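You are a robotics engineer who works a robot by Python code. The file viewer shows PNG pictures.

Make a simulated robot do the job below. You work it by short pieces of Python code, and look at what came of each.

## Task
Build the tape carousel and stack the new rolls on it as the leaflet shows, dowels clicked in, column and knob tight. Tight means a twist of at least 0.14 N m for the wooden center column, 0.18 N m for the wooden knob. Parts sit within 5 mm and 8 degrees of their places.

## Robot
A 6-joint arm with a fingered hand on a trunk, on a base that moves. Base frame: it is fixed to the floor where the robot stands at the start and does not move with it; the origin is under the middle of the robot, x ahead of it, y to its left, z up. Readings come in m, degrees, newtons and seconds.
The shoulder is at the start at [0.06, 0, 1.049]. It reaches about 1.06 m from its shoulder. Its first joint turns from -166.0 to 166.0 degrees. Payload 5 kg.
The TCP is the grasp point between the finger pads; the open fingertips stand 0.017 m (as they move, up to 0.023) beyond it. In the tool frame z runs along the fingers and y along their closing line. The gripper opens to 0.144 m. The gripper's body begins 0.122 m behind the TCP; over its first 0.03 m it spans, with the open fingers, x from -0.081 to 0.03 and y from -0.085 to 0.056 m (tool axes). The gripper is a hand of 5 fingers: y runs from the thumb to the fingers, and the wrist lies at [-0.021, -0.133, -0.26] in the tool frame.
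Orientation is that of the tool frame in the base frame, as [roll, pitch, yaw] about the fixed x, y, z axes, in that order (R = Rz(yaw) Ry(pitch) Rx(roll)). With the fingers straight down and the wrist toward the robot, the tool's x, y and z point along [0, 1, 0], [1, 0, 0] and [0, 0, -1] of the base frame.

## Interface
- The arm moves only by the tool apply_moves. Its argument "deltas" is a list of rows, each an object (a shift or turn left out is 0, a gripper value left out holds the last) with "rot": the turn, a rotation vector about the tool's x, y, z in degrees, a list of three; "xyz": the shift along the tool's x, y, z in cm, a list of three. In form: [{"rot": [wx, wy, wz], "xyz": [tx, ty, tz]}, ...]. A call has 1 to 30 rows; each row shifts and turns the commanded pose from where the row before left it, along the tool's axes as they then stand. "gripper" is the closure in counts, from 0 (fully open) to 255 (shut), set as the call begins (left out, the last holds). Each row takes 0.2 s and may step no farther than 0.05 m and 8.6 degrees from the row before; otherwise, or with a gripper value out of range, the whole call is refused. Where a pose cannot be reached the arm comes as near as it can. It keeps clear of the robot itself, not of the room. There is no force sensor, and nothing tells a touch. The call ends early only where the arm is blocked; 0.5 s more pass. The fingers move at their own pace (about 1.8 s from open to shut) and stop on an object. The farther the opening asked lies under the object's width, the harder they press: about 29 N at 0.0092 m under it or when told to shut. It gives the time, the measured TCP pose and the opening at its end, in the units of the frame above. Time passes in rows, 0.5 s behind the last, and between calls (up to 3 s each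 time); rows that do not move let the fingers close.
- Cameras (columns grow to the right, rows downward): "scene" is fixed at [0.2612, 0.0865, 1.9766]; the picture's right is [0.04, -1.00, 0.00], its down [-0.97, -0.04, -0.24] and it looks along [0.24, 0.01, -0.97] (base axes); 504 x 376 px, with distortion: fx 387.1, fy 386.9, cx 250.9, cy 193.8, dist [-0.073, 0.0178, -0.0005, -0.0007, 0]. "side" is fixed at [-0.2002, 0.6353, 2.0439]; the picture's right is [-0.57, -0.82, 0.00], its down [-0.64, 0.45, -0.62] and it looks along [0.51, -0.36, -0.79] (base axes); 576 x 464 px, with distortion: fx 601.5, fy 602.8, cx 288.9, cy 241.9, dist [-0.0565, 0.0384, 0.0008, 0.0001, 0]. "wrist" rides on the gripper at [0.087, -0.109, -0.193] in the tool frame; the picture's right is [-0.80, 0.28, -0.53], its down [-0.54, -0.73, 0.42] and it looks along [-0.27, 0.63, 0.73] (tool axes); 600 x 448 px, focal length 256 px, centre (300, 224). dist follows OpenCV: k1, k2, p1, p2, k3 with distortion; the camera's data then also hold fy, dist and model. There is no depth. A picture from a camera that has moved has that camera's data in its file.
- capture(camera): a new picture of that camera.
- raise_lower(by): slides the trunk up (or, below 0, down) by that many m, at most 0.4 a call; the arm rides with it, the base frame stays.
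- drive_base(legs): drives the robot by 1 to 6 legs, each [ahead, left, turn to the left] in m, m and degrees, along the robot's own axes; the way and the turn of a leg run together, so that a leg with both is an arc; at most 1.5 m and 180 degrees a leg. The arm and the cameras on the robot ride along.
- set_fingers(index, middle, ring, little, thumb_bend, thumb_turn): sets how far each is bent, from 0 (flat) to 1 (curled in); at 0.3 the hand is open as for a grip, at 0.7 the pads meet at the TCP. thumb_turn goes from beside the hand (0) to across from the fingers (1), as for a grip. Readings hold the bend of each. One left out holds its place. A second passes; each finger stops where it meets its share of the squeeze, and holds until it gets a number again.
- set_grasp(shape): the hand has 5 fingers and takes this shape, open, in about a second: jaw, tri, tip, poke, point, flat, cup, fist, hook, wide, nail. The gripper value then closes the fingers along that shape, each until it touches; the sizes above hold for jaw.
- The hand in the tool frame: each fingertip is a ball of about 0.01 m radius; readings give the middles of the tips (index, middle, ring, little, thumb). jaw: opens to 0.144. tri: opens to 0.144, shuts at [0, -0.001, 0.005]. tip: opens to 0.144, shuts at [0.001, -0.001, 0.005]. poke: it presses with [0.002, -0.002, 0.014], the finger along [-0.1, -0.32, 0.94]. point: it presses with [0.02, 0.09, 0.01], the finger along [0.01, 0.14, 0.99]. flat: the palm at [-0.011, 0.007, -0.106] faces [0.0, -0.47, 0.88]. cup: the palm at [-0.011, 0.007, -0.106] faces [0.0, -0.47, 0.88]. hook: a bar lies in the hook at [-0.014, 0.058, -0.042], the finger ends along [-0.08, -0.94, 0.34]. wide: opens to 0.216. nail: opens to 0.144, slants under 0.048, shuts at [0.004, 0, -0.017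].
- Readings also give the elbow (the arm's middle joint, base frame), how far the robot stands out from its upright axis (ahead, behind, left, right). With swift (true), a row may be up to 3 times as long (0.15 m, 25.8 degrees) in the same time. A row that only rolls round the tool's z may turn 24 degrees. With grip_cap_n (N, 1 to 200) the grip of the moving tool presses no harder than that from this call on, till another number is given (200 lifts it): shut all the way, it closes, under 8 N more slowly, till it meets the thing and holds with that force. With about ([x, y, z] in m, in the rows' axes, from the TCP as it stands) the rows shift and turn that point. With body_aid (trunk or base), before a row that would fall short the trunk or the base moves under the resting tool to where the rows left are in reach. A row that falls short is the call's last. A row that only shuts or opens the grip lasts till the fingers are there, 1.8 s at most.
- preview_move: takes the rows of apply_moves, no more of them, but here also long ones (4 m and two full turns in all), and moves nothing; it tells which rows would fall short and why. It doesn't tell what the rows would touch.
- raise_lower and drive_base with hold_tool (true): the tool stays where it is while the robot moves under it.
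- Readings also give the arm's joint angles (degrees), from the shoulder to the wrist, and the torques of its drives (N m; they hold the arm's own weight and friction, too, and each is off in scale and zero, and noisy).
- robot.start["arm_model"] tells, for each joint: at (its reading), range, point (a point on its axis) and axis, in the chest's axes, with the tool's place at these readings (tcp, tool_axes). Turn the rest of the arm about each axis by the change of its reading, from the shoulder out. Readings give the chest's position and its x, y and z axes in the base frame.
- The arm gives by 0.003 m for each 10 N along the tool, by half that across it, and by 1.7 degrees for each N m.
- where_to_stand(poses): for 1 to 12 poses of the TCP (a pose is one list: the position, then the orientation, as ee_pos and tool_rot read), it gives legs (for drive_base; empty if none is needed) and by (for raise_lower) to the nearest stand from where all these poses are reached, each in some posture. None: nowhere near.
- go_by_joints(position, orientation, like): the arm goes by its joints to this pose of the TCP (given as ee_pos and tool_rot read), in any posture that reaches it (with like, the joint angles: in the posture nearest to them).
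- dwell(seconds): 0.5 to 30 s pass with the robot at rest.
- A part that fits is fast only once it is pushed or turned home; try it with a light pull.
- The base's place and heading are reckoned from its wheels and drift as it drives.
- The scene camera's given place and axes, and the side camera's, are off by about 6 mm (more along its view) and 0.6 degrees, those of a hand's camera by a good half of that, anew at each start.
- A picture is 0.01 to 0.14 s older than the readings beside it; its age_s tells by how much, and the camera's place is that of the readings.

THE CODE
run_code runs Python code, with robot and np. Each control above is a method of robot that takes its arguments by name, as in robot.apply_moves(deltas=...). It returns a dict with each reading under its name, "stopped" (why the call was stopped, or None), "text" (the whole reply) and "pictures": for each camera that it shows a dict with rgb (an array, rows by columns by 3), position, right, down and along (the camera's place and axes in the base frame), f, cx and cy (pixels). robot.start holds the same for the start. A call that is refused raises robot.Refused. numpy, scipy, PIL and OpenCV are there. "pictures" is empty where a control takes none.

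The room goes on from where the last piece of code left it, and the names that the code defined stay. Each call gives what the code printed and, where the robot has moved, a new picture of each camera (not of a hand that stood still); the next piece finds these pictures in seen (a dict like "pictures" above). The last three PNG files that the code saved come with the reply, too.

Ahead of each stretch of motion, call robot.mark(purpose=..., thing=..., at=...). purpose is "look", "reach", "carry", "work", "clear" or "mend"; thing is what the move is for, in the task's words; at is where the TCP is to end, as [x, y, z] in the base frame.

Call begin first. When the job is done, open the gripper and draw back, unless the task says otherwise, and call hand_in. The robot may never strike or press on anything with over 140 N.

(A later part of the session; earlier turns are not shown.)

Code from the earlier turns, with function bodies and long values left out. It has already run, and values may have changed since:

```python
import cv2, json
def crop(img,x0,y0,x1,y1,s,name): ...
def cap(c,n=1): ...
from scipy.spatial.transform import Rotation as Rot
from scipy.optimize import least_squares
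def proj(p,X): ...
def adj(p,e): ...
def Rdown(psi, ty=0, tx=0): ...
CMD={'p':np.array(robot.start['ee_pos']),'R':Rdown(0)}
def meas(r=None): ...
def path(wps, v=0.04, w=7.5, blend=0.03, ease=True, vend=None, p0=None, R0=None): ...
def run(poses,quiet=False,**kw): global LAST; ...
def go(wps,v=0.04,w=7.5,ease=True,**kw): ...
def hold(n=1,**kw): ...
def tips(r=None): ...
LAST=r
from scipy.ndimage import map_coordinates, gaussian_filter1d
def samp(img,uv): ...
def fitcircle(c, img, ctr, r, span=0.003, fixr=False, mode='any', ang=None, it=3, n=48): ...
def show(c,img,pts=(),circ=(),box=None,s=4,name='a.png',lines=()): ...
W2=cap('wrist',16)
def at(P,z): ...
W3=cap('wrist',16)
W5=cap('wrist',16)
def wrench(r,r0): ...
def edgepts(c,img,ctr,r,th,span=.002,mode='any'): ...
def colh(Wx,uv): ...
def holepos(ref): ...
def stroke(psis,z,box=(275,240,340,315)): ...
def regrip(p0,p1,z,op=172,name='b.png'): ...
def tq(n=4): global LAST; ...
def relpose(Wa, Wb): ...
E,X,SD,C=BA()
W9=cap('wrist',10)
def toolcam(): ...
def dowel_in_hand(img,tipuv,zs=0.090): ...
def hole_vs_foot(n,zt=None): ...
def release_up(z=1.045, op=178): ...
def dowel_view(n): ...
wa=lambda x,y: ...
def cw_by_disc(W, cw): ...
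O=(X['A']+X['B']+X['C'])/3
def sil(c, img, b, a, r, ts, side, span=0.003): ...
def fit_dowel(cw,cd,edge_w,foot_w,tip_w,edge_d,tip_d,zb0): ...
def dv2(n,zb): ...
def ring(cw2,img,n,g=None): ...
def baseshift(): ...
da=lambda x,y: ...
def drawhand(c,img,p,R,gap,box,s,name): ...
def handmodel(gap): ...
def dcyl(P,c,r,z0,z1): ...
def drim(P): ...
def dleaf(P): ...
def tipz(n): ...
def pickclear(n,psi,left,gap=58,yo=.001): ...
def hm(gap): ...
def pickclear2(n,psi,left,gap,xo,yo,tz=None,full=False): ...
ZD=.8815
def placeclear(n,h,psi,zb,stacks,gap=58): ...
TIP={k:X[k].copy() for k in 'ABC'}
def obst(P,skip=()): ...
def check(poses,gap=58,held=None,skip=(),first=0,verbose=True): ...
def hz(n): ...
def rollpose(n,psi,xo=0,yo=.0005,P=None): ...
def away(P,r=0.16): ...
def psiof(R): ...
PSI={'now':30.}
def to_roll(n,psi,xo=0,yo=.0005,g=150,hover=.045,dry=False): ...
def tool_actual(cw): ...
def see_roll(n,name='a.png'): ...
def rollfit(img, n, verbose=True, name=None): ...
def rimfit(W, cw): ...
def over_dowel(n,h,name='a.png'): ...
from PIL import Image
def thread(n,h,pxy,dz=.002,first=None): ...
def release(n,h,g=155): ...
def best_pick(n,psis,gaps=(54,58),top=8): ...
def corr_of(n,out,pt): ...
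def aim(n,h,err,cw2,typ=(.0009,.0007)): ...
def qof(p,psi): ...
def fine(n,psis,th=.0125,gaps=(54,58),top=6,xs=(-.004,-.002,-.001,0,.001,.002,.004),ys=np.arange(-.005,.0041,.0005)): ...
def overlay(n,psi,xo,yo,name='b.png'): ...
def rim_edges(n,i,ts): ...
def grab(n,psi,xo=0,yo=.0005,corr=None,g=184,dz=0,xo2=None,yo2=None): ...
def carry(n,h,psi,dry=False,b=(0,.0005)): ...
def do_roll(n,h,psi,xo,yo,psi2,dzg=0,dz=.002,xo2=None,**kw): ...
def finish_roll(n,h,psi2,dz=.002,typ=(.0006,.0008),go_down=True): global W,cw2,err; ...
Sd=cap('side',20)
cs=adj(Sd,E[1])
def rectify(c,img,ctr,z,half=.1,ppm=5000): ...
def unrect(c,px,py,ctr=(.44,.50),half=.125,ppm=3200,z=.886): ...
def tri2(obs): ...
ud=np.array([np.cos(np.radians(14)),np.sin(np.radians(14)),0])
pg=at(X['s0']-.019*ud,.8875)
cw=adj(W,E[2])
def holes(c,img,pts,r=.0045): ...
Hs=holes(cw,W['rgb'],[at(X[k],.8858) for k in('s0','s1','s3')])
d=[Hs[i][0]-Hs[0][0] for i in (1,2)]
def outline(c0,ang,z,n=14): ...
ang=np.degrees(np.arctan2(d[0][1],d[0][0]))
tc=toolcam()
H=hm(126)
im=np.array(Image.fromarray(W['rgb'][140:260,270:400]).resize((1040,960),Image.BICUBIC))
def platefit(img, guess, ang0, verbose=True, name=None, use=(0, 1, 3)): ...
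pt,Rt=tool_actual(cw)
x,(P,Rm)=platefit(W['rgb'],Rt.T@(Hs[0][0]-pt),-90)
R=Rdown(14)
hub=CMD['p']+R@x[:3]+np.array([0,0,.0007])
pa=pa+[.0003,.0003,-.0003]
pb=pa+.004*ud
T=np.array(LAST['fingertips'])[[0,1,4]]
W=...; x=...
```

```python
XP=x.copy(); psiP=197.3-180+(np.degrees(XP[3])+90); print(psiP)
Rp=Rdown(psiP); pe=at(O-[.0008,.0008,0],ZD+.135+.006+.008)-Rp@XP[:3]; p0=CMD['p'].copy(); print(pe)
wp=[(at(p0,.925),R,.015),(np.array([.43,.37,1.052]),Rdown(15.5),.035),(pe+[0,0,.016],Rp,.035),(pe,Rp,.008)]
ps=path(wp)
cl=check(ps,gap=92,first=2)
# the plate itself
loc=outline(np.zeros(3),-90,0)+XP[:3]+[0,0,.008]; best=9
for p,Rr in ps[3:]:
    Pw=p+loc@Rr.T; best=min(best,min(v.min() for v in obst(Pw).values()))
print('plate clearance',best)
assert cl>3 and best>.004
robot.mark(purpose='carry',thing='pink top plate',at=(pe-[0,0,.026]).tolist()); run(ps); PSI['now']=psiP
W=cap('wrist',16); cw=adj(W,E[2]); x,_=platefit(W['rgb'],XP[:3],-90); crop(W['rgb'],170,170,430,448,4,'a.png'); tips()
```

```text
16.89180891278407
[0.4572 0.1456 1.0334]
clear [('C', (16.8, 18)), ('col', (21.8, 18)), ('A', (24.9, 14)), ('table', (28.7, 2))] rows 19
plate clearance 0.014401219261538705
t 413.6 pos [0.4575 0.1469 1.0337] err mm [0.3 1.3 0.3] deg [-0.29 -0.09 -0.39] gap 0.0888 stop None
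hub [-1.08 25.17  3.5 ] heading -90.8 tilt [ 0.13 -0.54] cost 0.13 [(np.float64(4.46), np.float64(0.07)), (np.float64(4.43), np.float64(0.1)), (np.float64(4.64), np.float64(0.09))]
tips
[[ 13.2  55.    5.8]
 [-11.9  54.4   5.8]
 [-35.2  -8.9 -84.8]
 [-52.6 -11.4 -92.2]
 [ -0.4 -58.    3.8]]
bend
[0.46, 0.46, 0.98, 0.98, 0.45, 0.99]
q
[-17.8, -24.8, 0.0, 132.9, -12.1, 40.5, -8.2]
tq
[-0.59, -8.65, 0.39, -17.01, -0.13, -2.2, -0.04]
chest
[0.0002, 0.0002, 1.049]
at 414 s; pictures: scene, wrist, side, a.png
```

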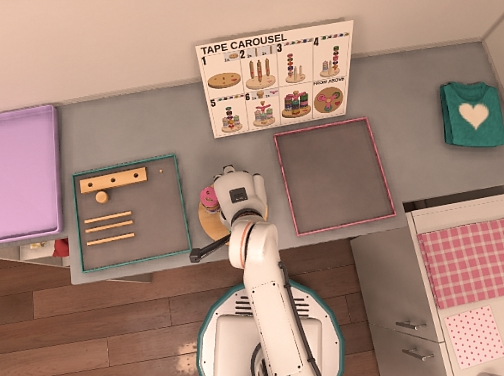

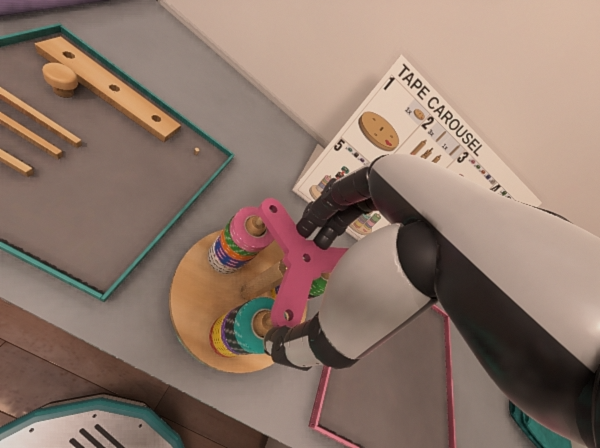

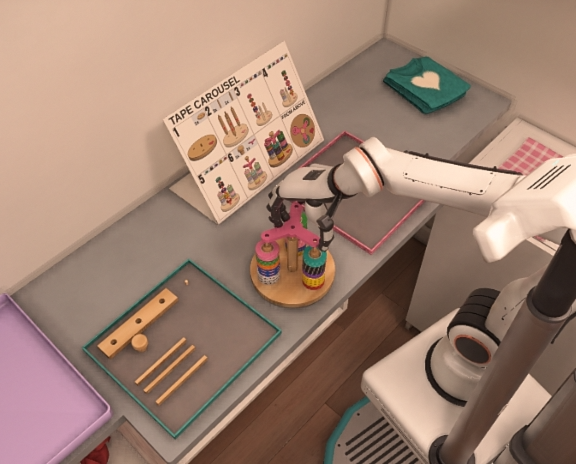

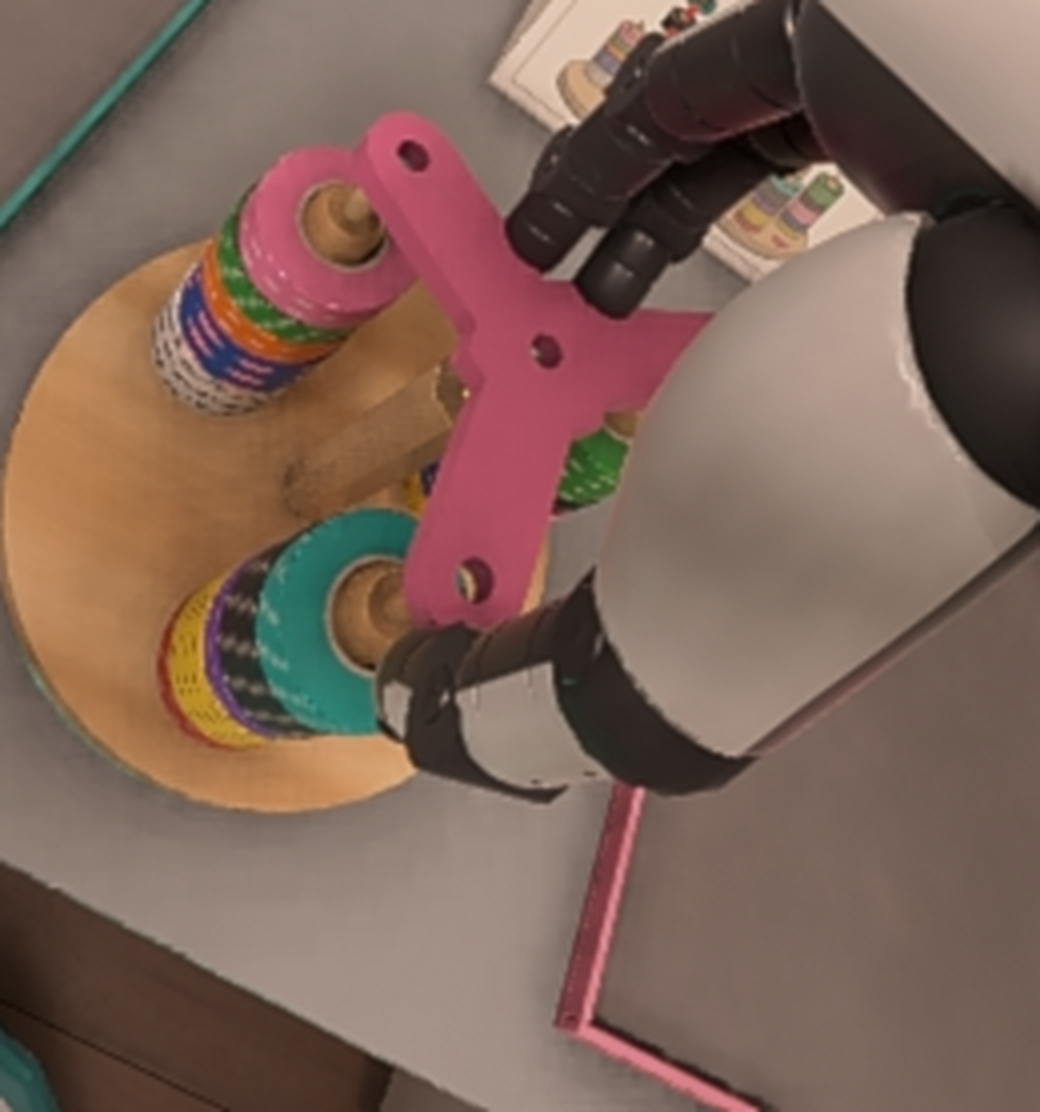

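```python
def rimfit2(W,cw,verbose=True):
    th=np.radians(np.arange(0,360,1.5)); P=O+.1*np.c_[np.cos(th),np.sin(th),0*th]; u=proj(cw,P)
    ok=((u[:,0]<240)|(u[:,1]>350)&(u[:,0]<268))&(u[:,1]<444)&(u[:,0]>3)
    for t in np.linspace(.02,.6,40):
        Q=P+(cw['position']-P)*t
        for k,v in obst(Q).items():
            if k in('col','A','B','C','sA','sB','sC'): ok&=v>.005
    U=edgepts(cw,W['rgb'],O,.1003,th[ok],span=.004)
    ctr,r,res,k=fitcircle(cw,W['rgb'],O,.1003,span=.004,ang=np.degrees(th[ok]))
    if verbose: print('rim',np.round((ctr-O)*1000,2),round(r*1000,2),round(res,2),'arc',round(360*ok.mean()))
    c=dict(cw); c['position']=O+(cw['position']-ctr)*.1003/r; return c,U
def plate_state(W,name='a.png',show_=True):
    cw=adj(W,E[2]); c2,U=rimfit2(W,cw); x,(P,Rm)=platefit(W['rgb'],XP[:3],-90); pt,Rt=tool_actual(c2)
    B=pt+(P+Rm[:,2]*.008)@Rt.T
    print('hand-cmd',np.round((pt-CMD['p'])*1000,2),'underside over stud top',round((B[0,2]-ZD-.135)*1000,2))
    for i,k,T in ((0,'stud',O),(1,'A',TIP['A']),(2,'B',TIP['B']),(3,'C',TIP['C'])): print(k,np.round((B[i]-T)[:2]*1000,2),'z',round((B[i,2]-ZD)*1000,1))
    if show_:
        im=show(c2,W['rgb'],pts=[at(O,ZD+.135),at(O,ZD+.115)]+[at(TIP[k],ZD+.1265) for k in 'ABC'],circ=[(O,.1003),(at(O,ZD+.115),.0128),(O,.0128)]+[(at(TIP[k],ZD+.114),.0072) for k in 'AC']+[(at(TIP[k],ZD+.109),.011) for k in 'AC'],box=(165,190,335,380),s=6,name=name)
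    return B,c2,x
B,c2,x=plate_state(W)
```

```text
rim [ 0.94 -0.5   0.  ] 100.6 0.14 arc 166
hub [-1.08 25.17  3.5 ] heading -90.8 tilt [ 0.13 -0.54] cost 0.13 [(np.float64(4.46), np.float64(0.07)), (np.float64(4.43), np.float64(0.1)), (np.float64(4.64), np.float64(0.09))]
hand-cmd [0.46 0.75 1.07] underside over stud top 6.54
stud [ 0.92 -0.66] z 141.5
A [ 0.81 -0.62] z 140.7
B [ 0.97 -0.6 ] z 142.3
C [ 0.99 -0.77] z 141.6
a.png origin 165 190 scale 6
at 414 s; pictures: a.png
```

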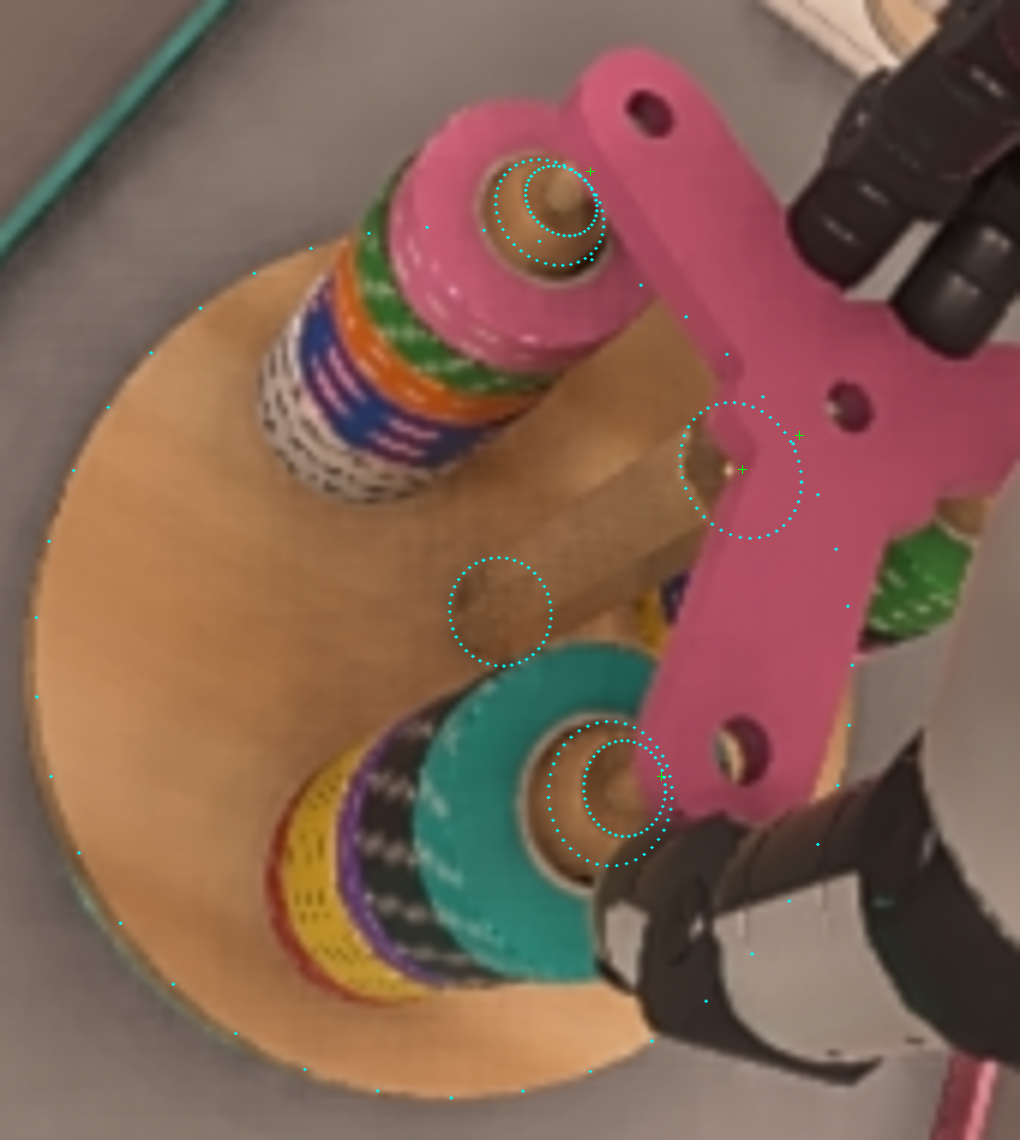

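```python
p1=CMD['p']+[-.0008,.0006,-.0052]
go([(p1,Rp,.003)])
W=cap('wrist',16); B,c2,x=plate_state(W)
crop(W['rgb'],290,243,322,273,30,'b.png')
```

```text
t 414.7 pos [0.4571 0.1463 1.0298] err mm [0.7 0.1 1.6] deg [-0.29 -0.09 -0.39] gap 0.0892 stop None
rim [ 1.06 -0.15  0.  ] 100.18 0.08 arc 164
hub [-0.82 24.44  3.08] heading -90.66 tilt [ 0.95 -0.07] cost 0.47 [(np.float64(4.46), np.float64(0.07)), (np.float64(4.46), np.float64(0.1)), (np.float64(4.46), np.float64(0.05))]
hand-cmd [0.11 0.62 1.1 ] underside over stud top 1.78
stud [-1.13 -0.15] z 136.8
A [-1.01 -0.16] z 136.0
B [-1.25 -0.27] z 136.7
C [-1.13 -0.01] z 137.7
a.png origin 165 190 scale 6
at 415 s; pictures: scene, wrist, side, a.png, b.png
```

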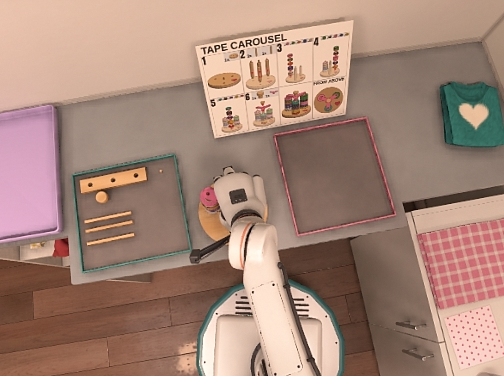

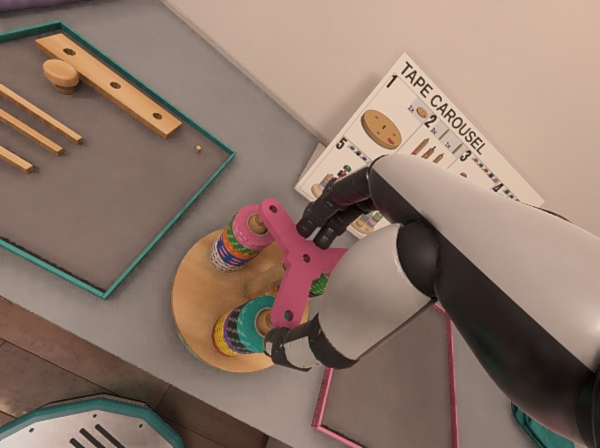

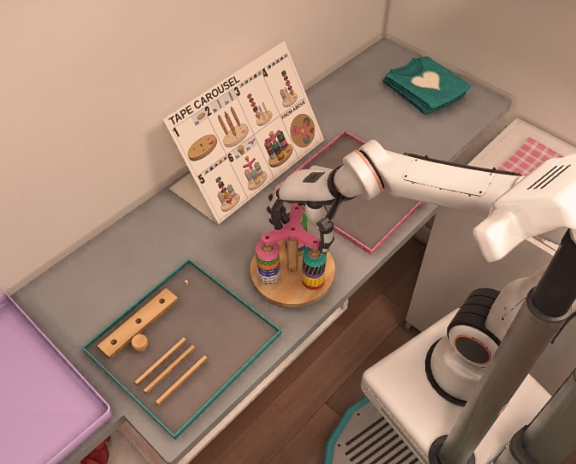

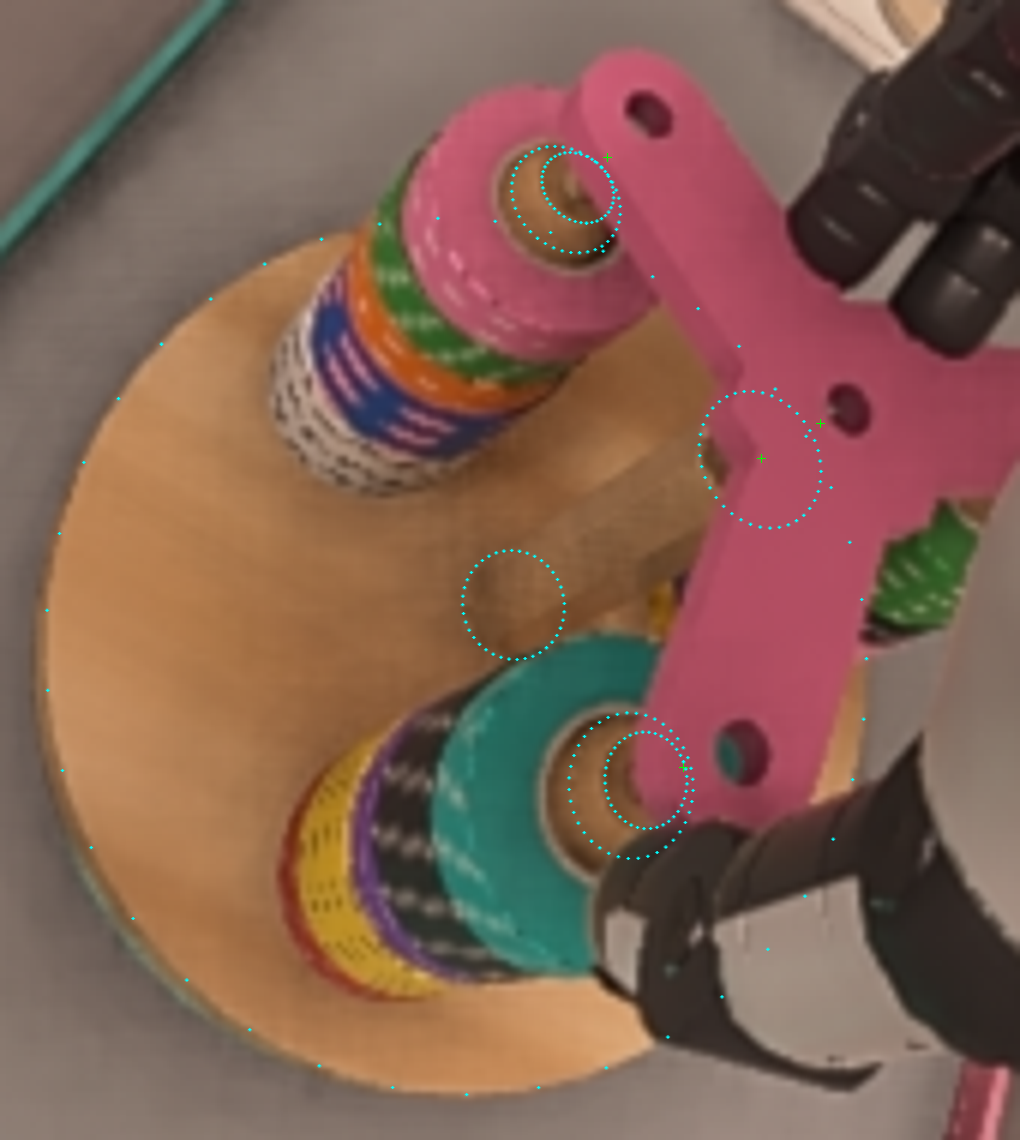

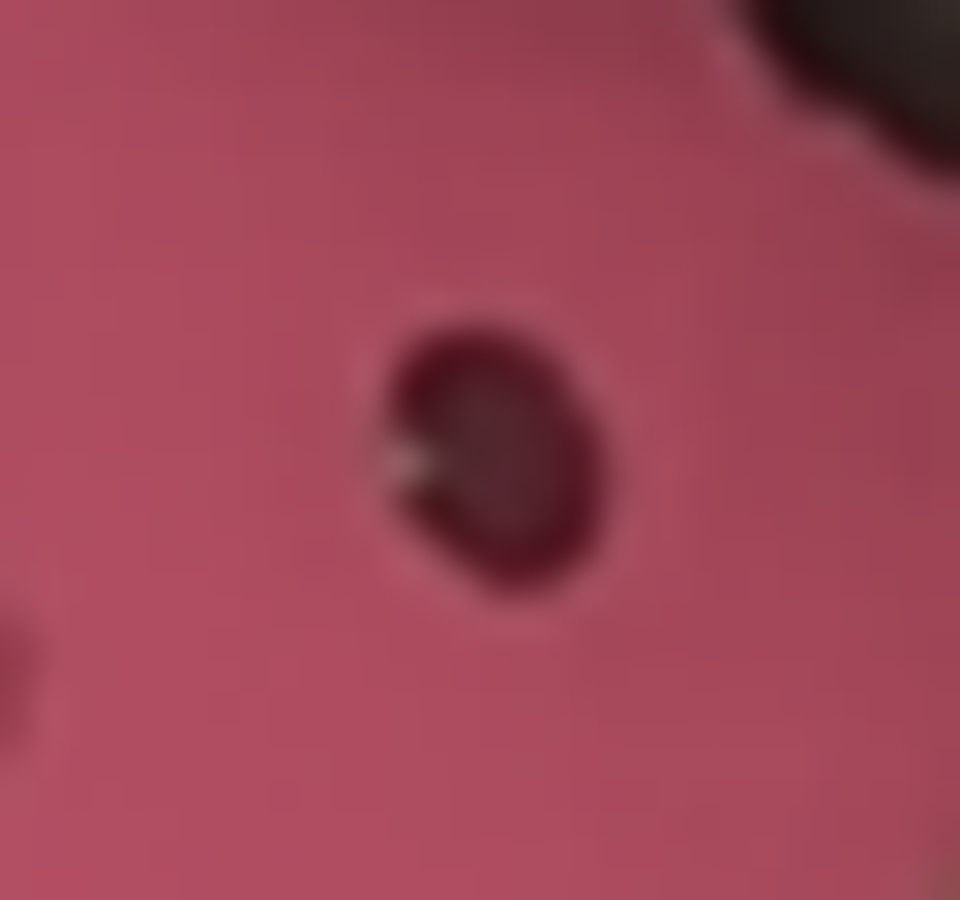

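```python
r0=LAST
p2=CMD['p']+[.0005,.0001,-.005]
go([(at(p2,CMD['p'][2]-.001),Rp,.001),(p2,Rp,.002)])
W=cap('wrist',16); B,c2,x=plate_state(W); print(np.array(LAST['fingertips'])[[0,1,4]]*1000); wrench(LAST,r0)
crop(W['rgb'],290,243,322,273,30,'b.png')
```

```text
t 415.9 pos [0.4575 0.1461 1.0248] err mm [ 0.6 -0.2  1.6] deg [-0.32  0.01 -0.39] gap 0.0892 stop None
rim [0.12 0.26 0.  ] 100.75 0.14 arc 162
hub [-0.9  24.57  3.18] heading -90.65 tilt [ 0.64 -0.31] cost 0.26 [(np.float64(4.44), np.float64(0.1)), (np.float64(4.43), np.float64(0.11)), (np.float64(4.51), np.float64(0.05))]
hand-cmd [-0.11  0.52  0.39] underside over stud top -4.01
stud [-0.64 -0.2 ] z 131.0
A [-0.49 -0.22] z 130.2
B [-0.78 -0.34] z 131.2
C [-0.65 -0.04] z 131.5
a.png origin 165 190 scale 6
[[ 13.2  55.    5.8]
 [-11.9  54.4   5.8]
 [  0.2 -58.7   4.2]]
dtau [ 0.13  0.22  0.01 -0.02  0.01 -0.06] hand exerts [ 0.19 -0.21 -0.13  0.01  0.06  0.08]
at 416 s; pictures: scene, wrist, side, a.png, b.png
```

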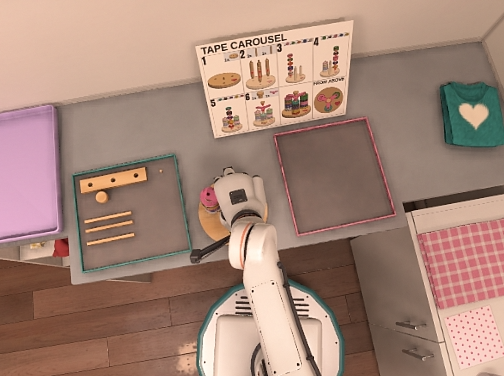

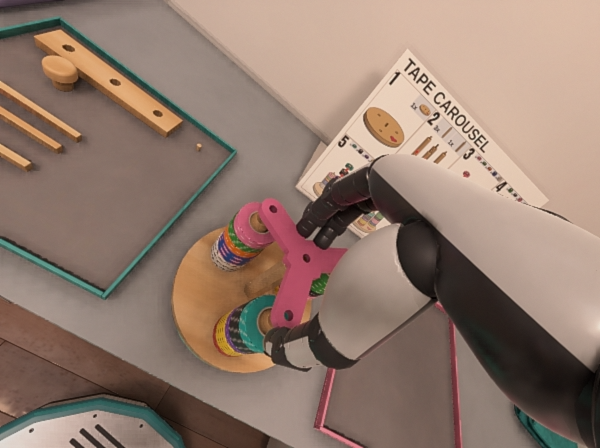

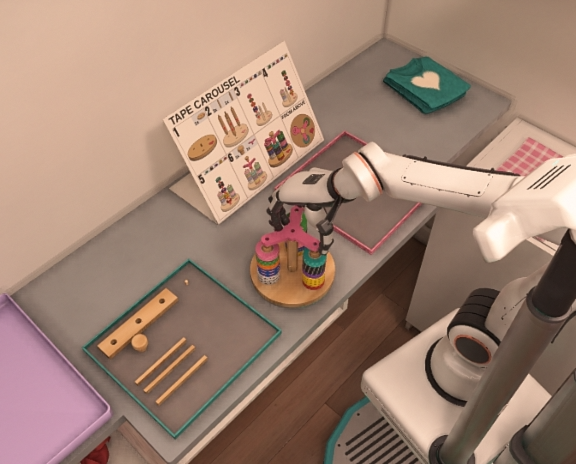

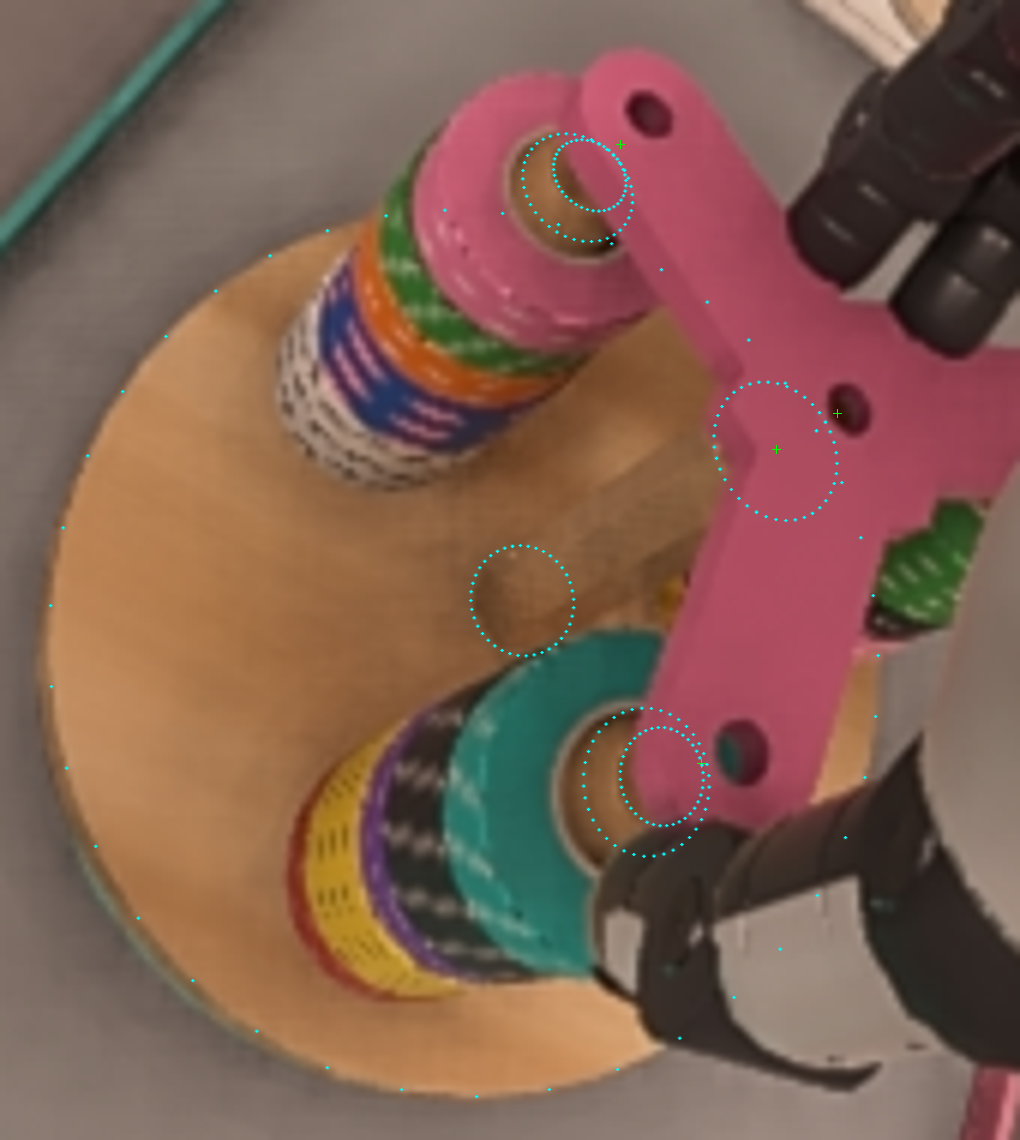

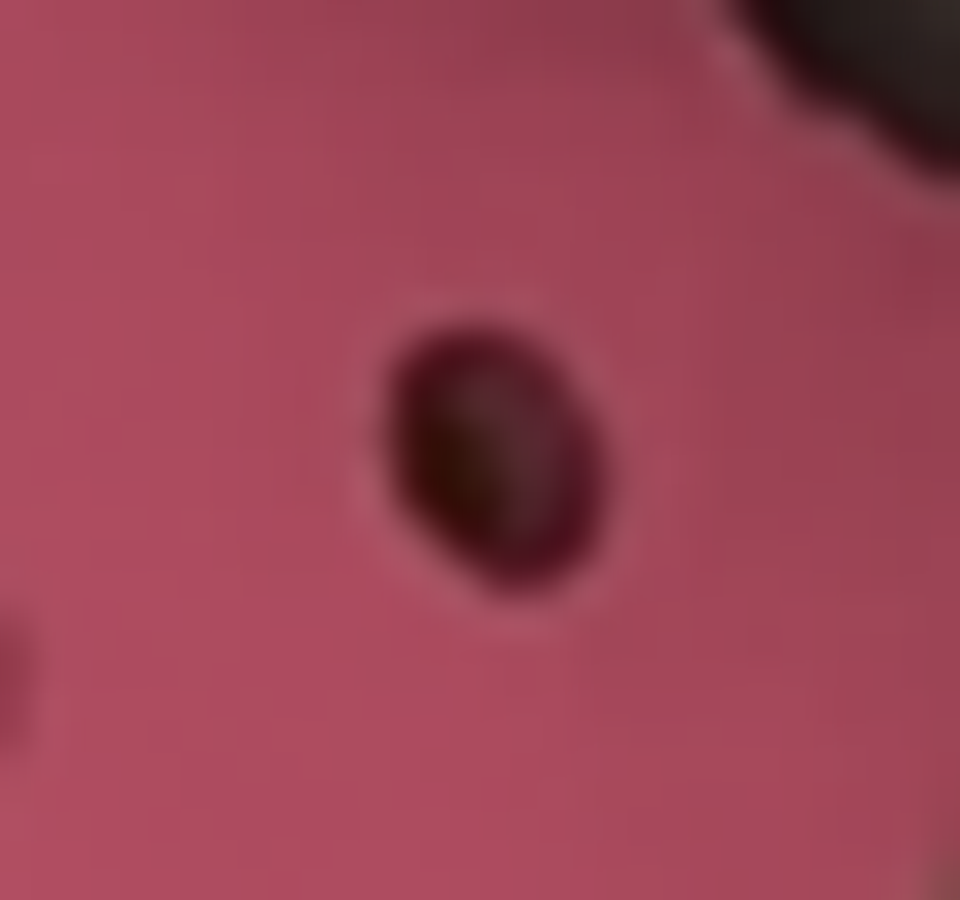

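```python
r0=LAST
p3=CMD['p']+[.0004,.0001,-.016]
go([(p3,Rp,.003)])
W=cap('wrist',16); print(np.array(LAST['fingertips'])[[0,1,4]]*1000); wrench(LAST,r0)
cw=adj(W,E[2]); c2,U=rimfit2(W,cw); pt,Rt=tool_actual(c2); print('hand-cmd',(pt-CMD['p'])*1000)
ol=outline(np.zeros(3),np.degrees(x[3]),0)+x[:3]
_=show(toolcam(),W['rgb'],circ=[(p,1e-5) for p in ol],box=(200,180,370,370),s=6)
```

```text
t 417.9 pos [0.4573 0.148  1.0104] err mm [-0.   1.6  3.2] deg [-0.29 -0.09 -0.39] gap 0.0891 stop None
[[ 13.2  55.    5.8]
 [-11.9  54.4   5.8]
 [ -0.5 -58.8   4.3]]
dtau [ 0.03  0.29  0.52 -0.04  0.13 -0.03] hand exerts [-0.28 -0.2  -0.74 -0.   -0.01  0.01]
rim [-0.53 -0.74  0.  ] 100.34 0.08 arc 158
hand-cmd [0.9664 0.703  0.4807]
a.png origin 200 180 scale 6
at 418 s; pictures: scene, wrist, side, a.png
```

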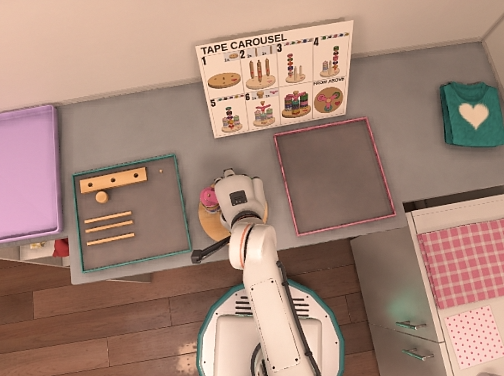

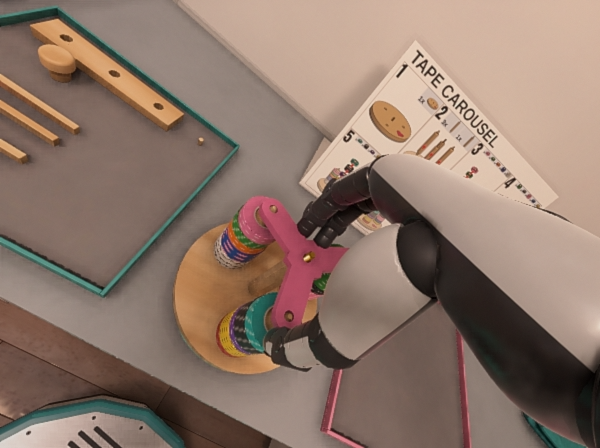

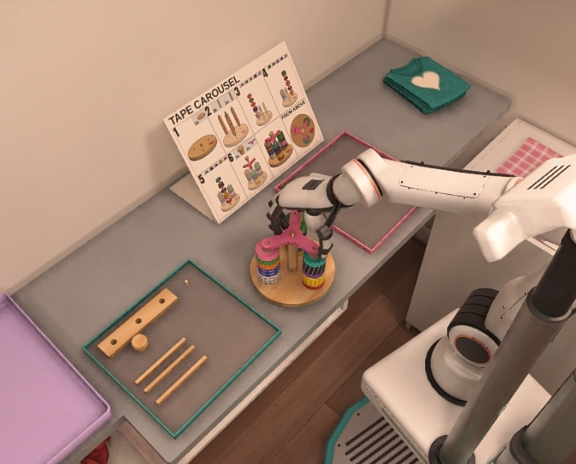

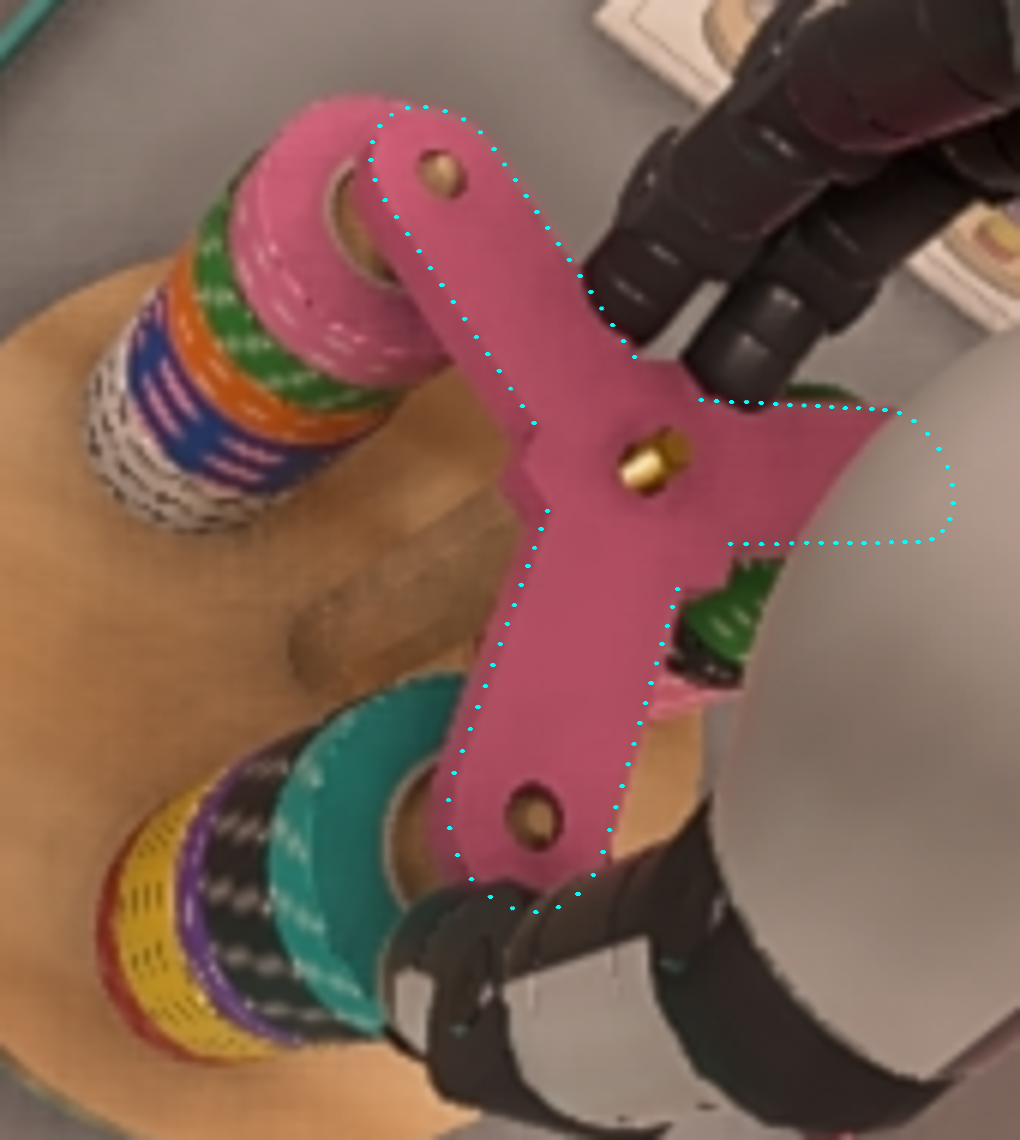

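```python
r0=LAST
go([(CMD['p']+[0,0,-.002],Rp,.0015)])
W=cap('wrist',16); print(np.array(LAST['fingertips'])[[0,1,4]]*1000); wrench(LAST,r0)
cw=adj(W,E[2]); c2,U=rimfit2(W,cw); pt,Rt=tool_actual(c2); print('hand-cmd',(pt-CMD['p'])*1000); Wplate=W; cplate=c2
_=show(toolcam(),W['rgb'],circ=[(p,1e-5) for p in ol],box=(200,180,370,370),s=6)
def kview(V,c,half=28,s=12):
    u=proj(c,at(X['knob'],.882)); x0,y0=int(u[0]-half),int(u[1]-half); x0=max(x0,0); y0=max(y0,0)
    return show(c,V['rgb'],circ=[(at(X['knob'],.896),.0175),(at(X['knob'],.886),.0175),(at(X['knob'],.864),.011)],box=(x0,y0,x0+2*half,y0+2*half),s=s,name=None)
ims=[kview(V,adj(V,E[2])) for V in (W,W2,W5,W9)]+[kview(Sd,cs,14,24),kview(W3,adj(W3,E[2]))]
Image.fromarray(np.vstack([np.hstack(ims[:3]),np.hstack(ims[3:])])).save('b.png')
```

```text
t 419.1 pos [0.4573 0.1472 1.0087] err mm [-0.   0.8  3.5] deg [-0.19 -0.06 -0.49] gap 0.0891 stop None
[[ 11.9  54.5   6.6]
 [-11.9  54.4   5.8]
 [ -0.5 -58.8   4.3]]
dtau [-0.08  0.63  0.73 -0.09  0.18 -0.03] hand exerts [-0.12 -0.01 -1.31 -0.06  0.01 -0.02]
rim [0.09 1.31 0.  ] 100.18 0.08 arc 156
hand-cmd [0.4998 0.7563 0.6965]
a.png origin 200 180 scale 6
None origin 30 35 scale 12
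None origin 175 158 scale 12
None origin 361 186 scale 12
None origin 132 234 scale 12
None origin 126 330 scale 24
None origin 95 153 scale 12
at 419 s; pictures: scene, wrist, side, a.png
```

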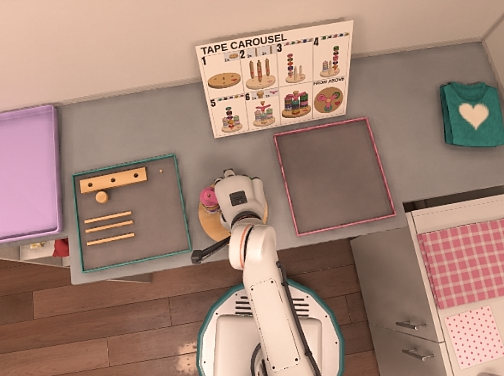

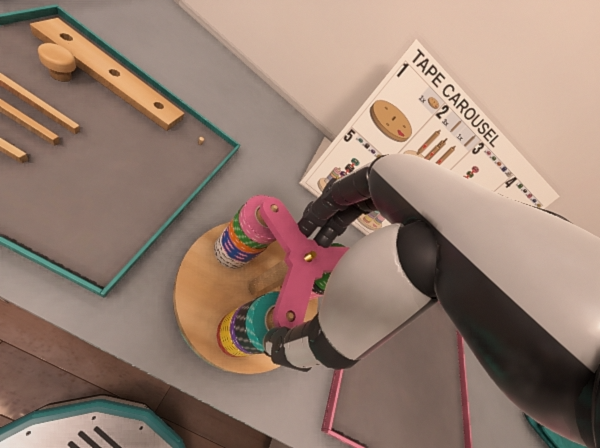

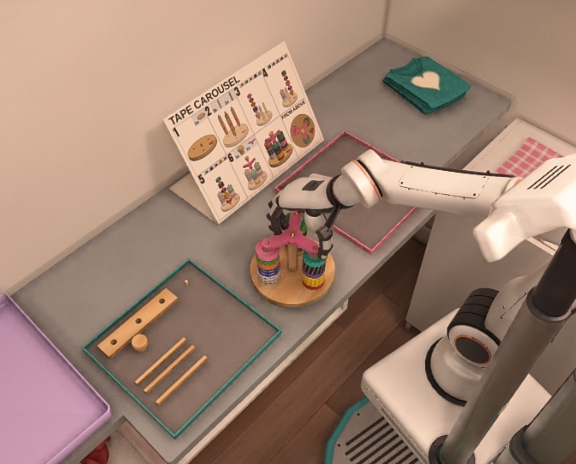

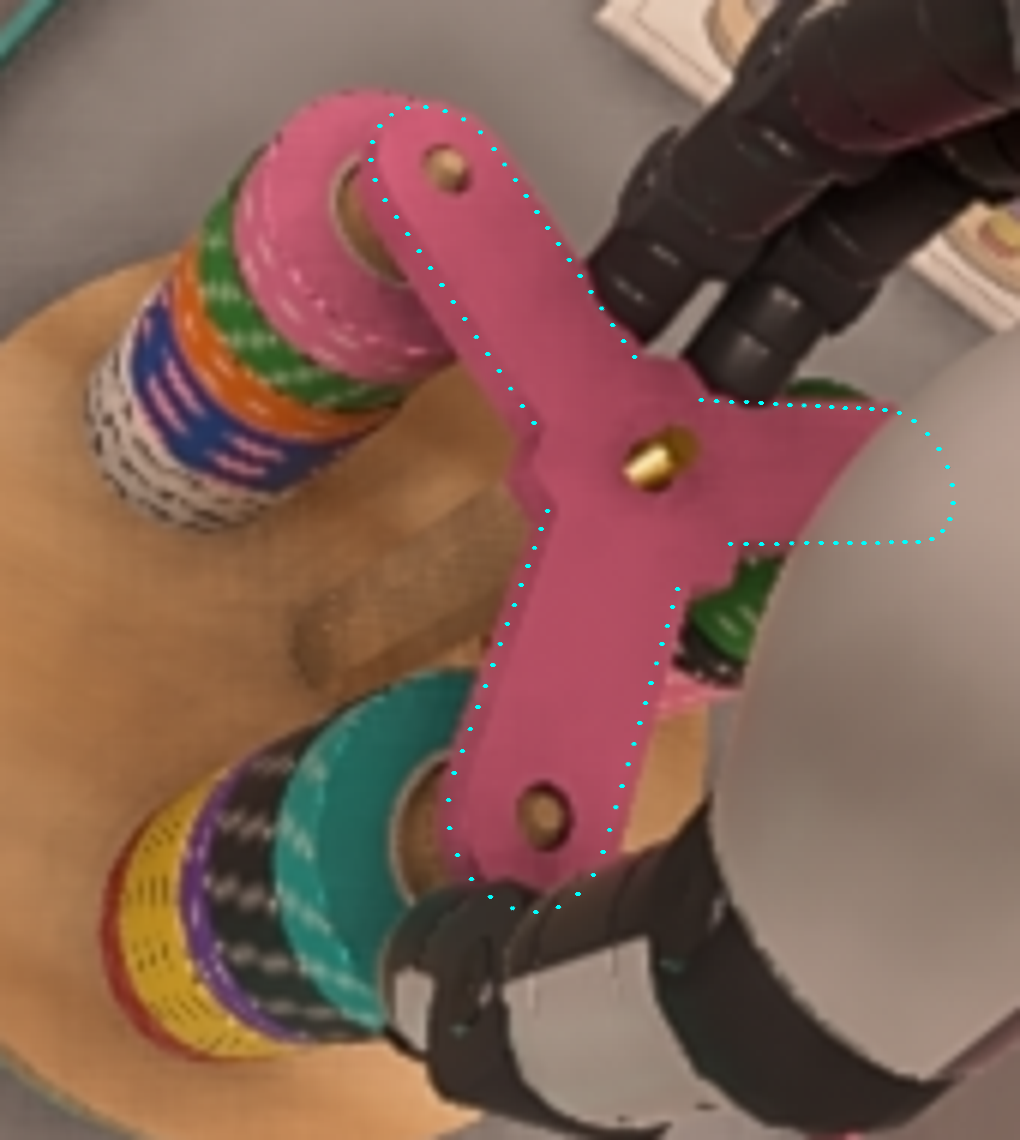

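```python
def plate_top(W,c):
    # height and tilt of the plate's top face from the far (unobstructed) edges of its arms
    best=[]
    g=np.stack([gaussian_filter1d(W['rgb'].astype(float),.7,axis=a,order=1) for a in (0,1)],-1); G=np.sqrt((g**2).sum((2,3)))
    for z in np.arange(.119,.129,.00025):
        P=outline(O.copy(),77.2,ZD+z,n=30); u=proj(c,P); ok=(u[:,0]<330)&(u[:,1]<322)
        best.append((samp(np.dstack([G]*3),u[ok])[:,0].mean(),z))
    return max(best)
print(plate_top(W,cplate))
_=show(cplate,W['rgb'],circ=[(p,1e-5) for p in outline(O.copy(),77.2,ZD+.123)]+[(at(O,ZD+.135),.0035)],box=(230,180,370,350),s=6,name='a.png')
Image.fromarray(np.vstack([np.hstack(ims[:3]),np.hstack(ims[3:])])).resize((1512,1008)).save('k.png')
```

```text
(np.float64(20.811421780881087), np.float64(0.1245))
a.png origin 230 180 scale 6
at 419 s; pictures: a.png, k.png
```

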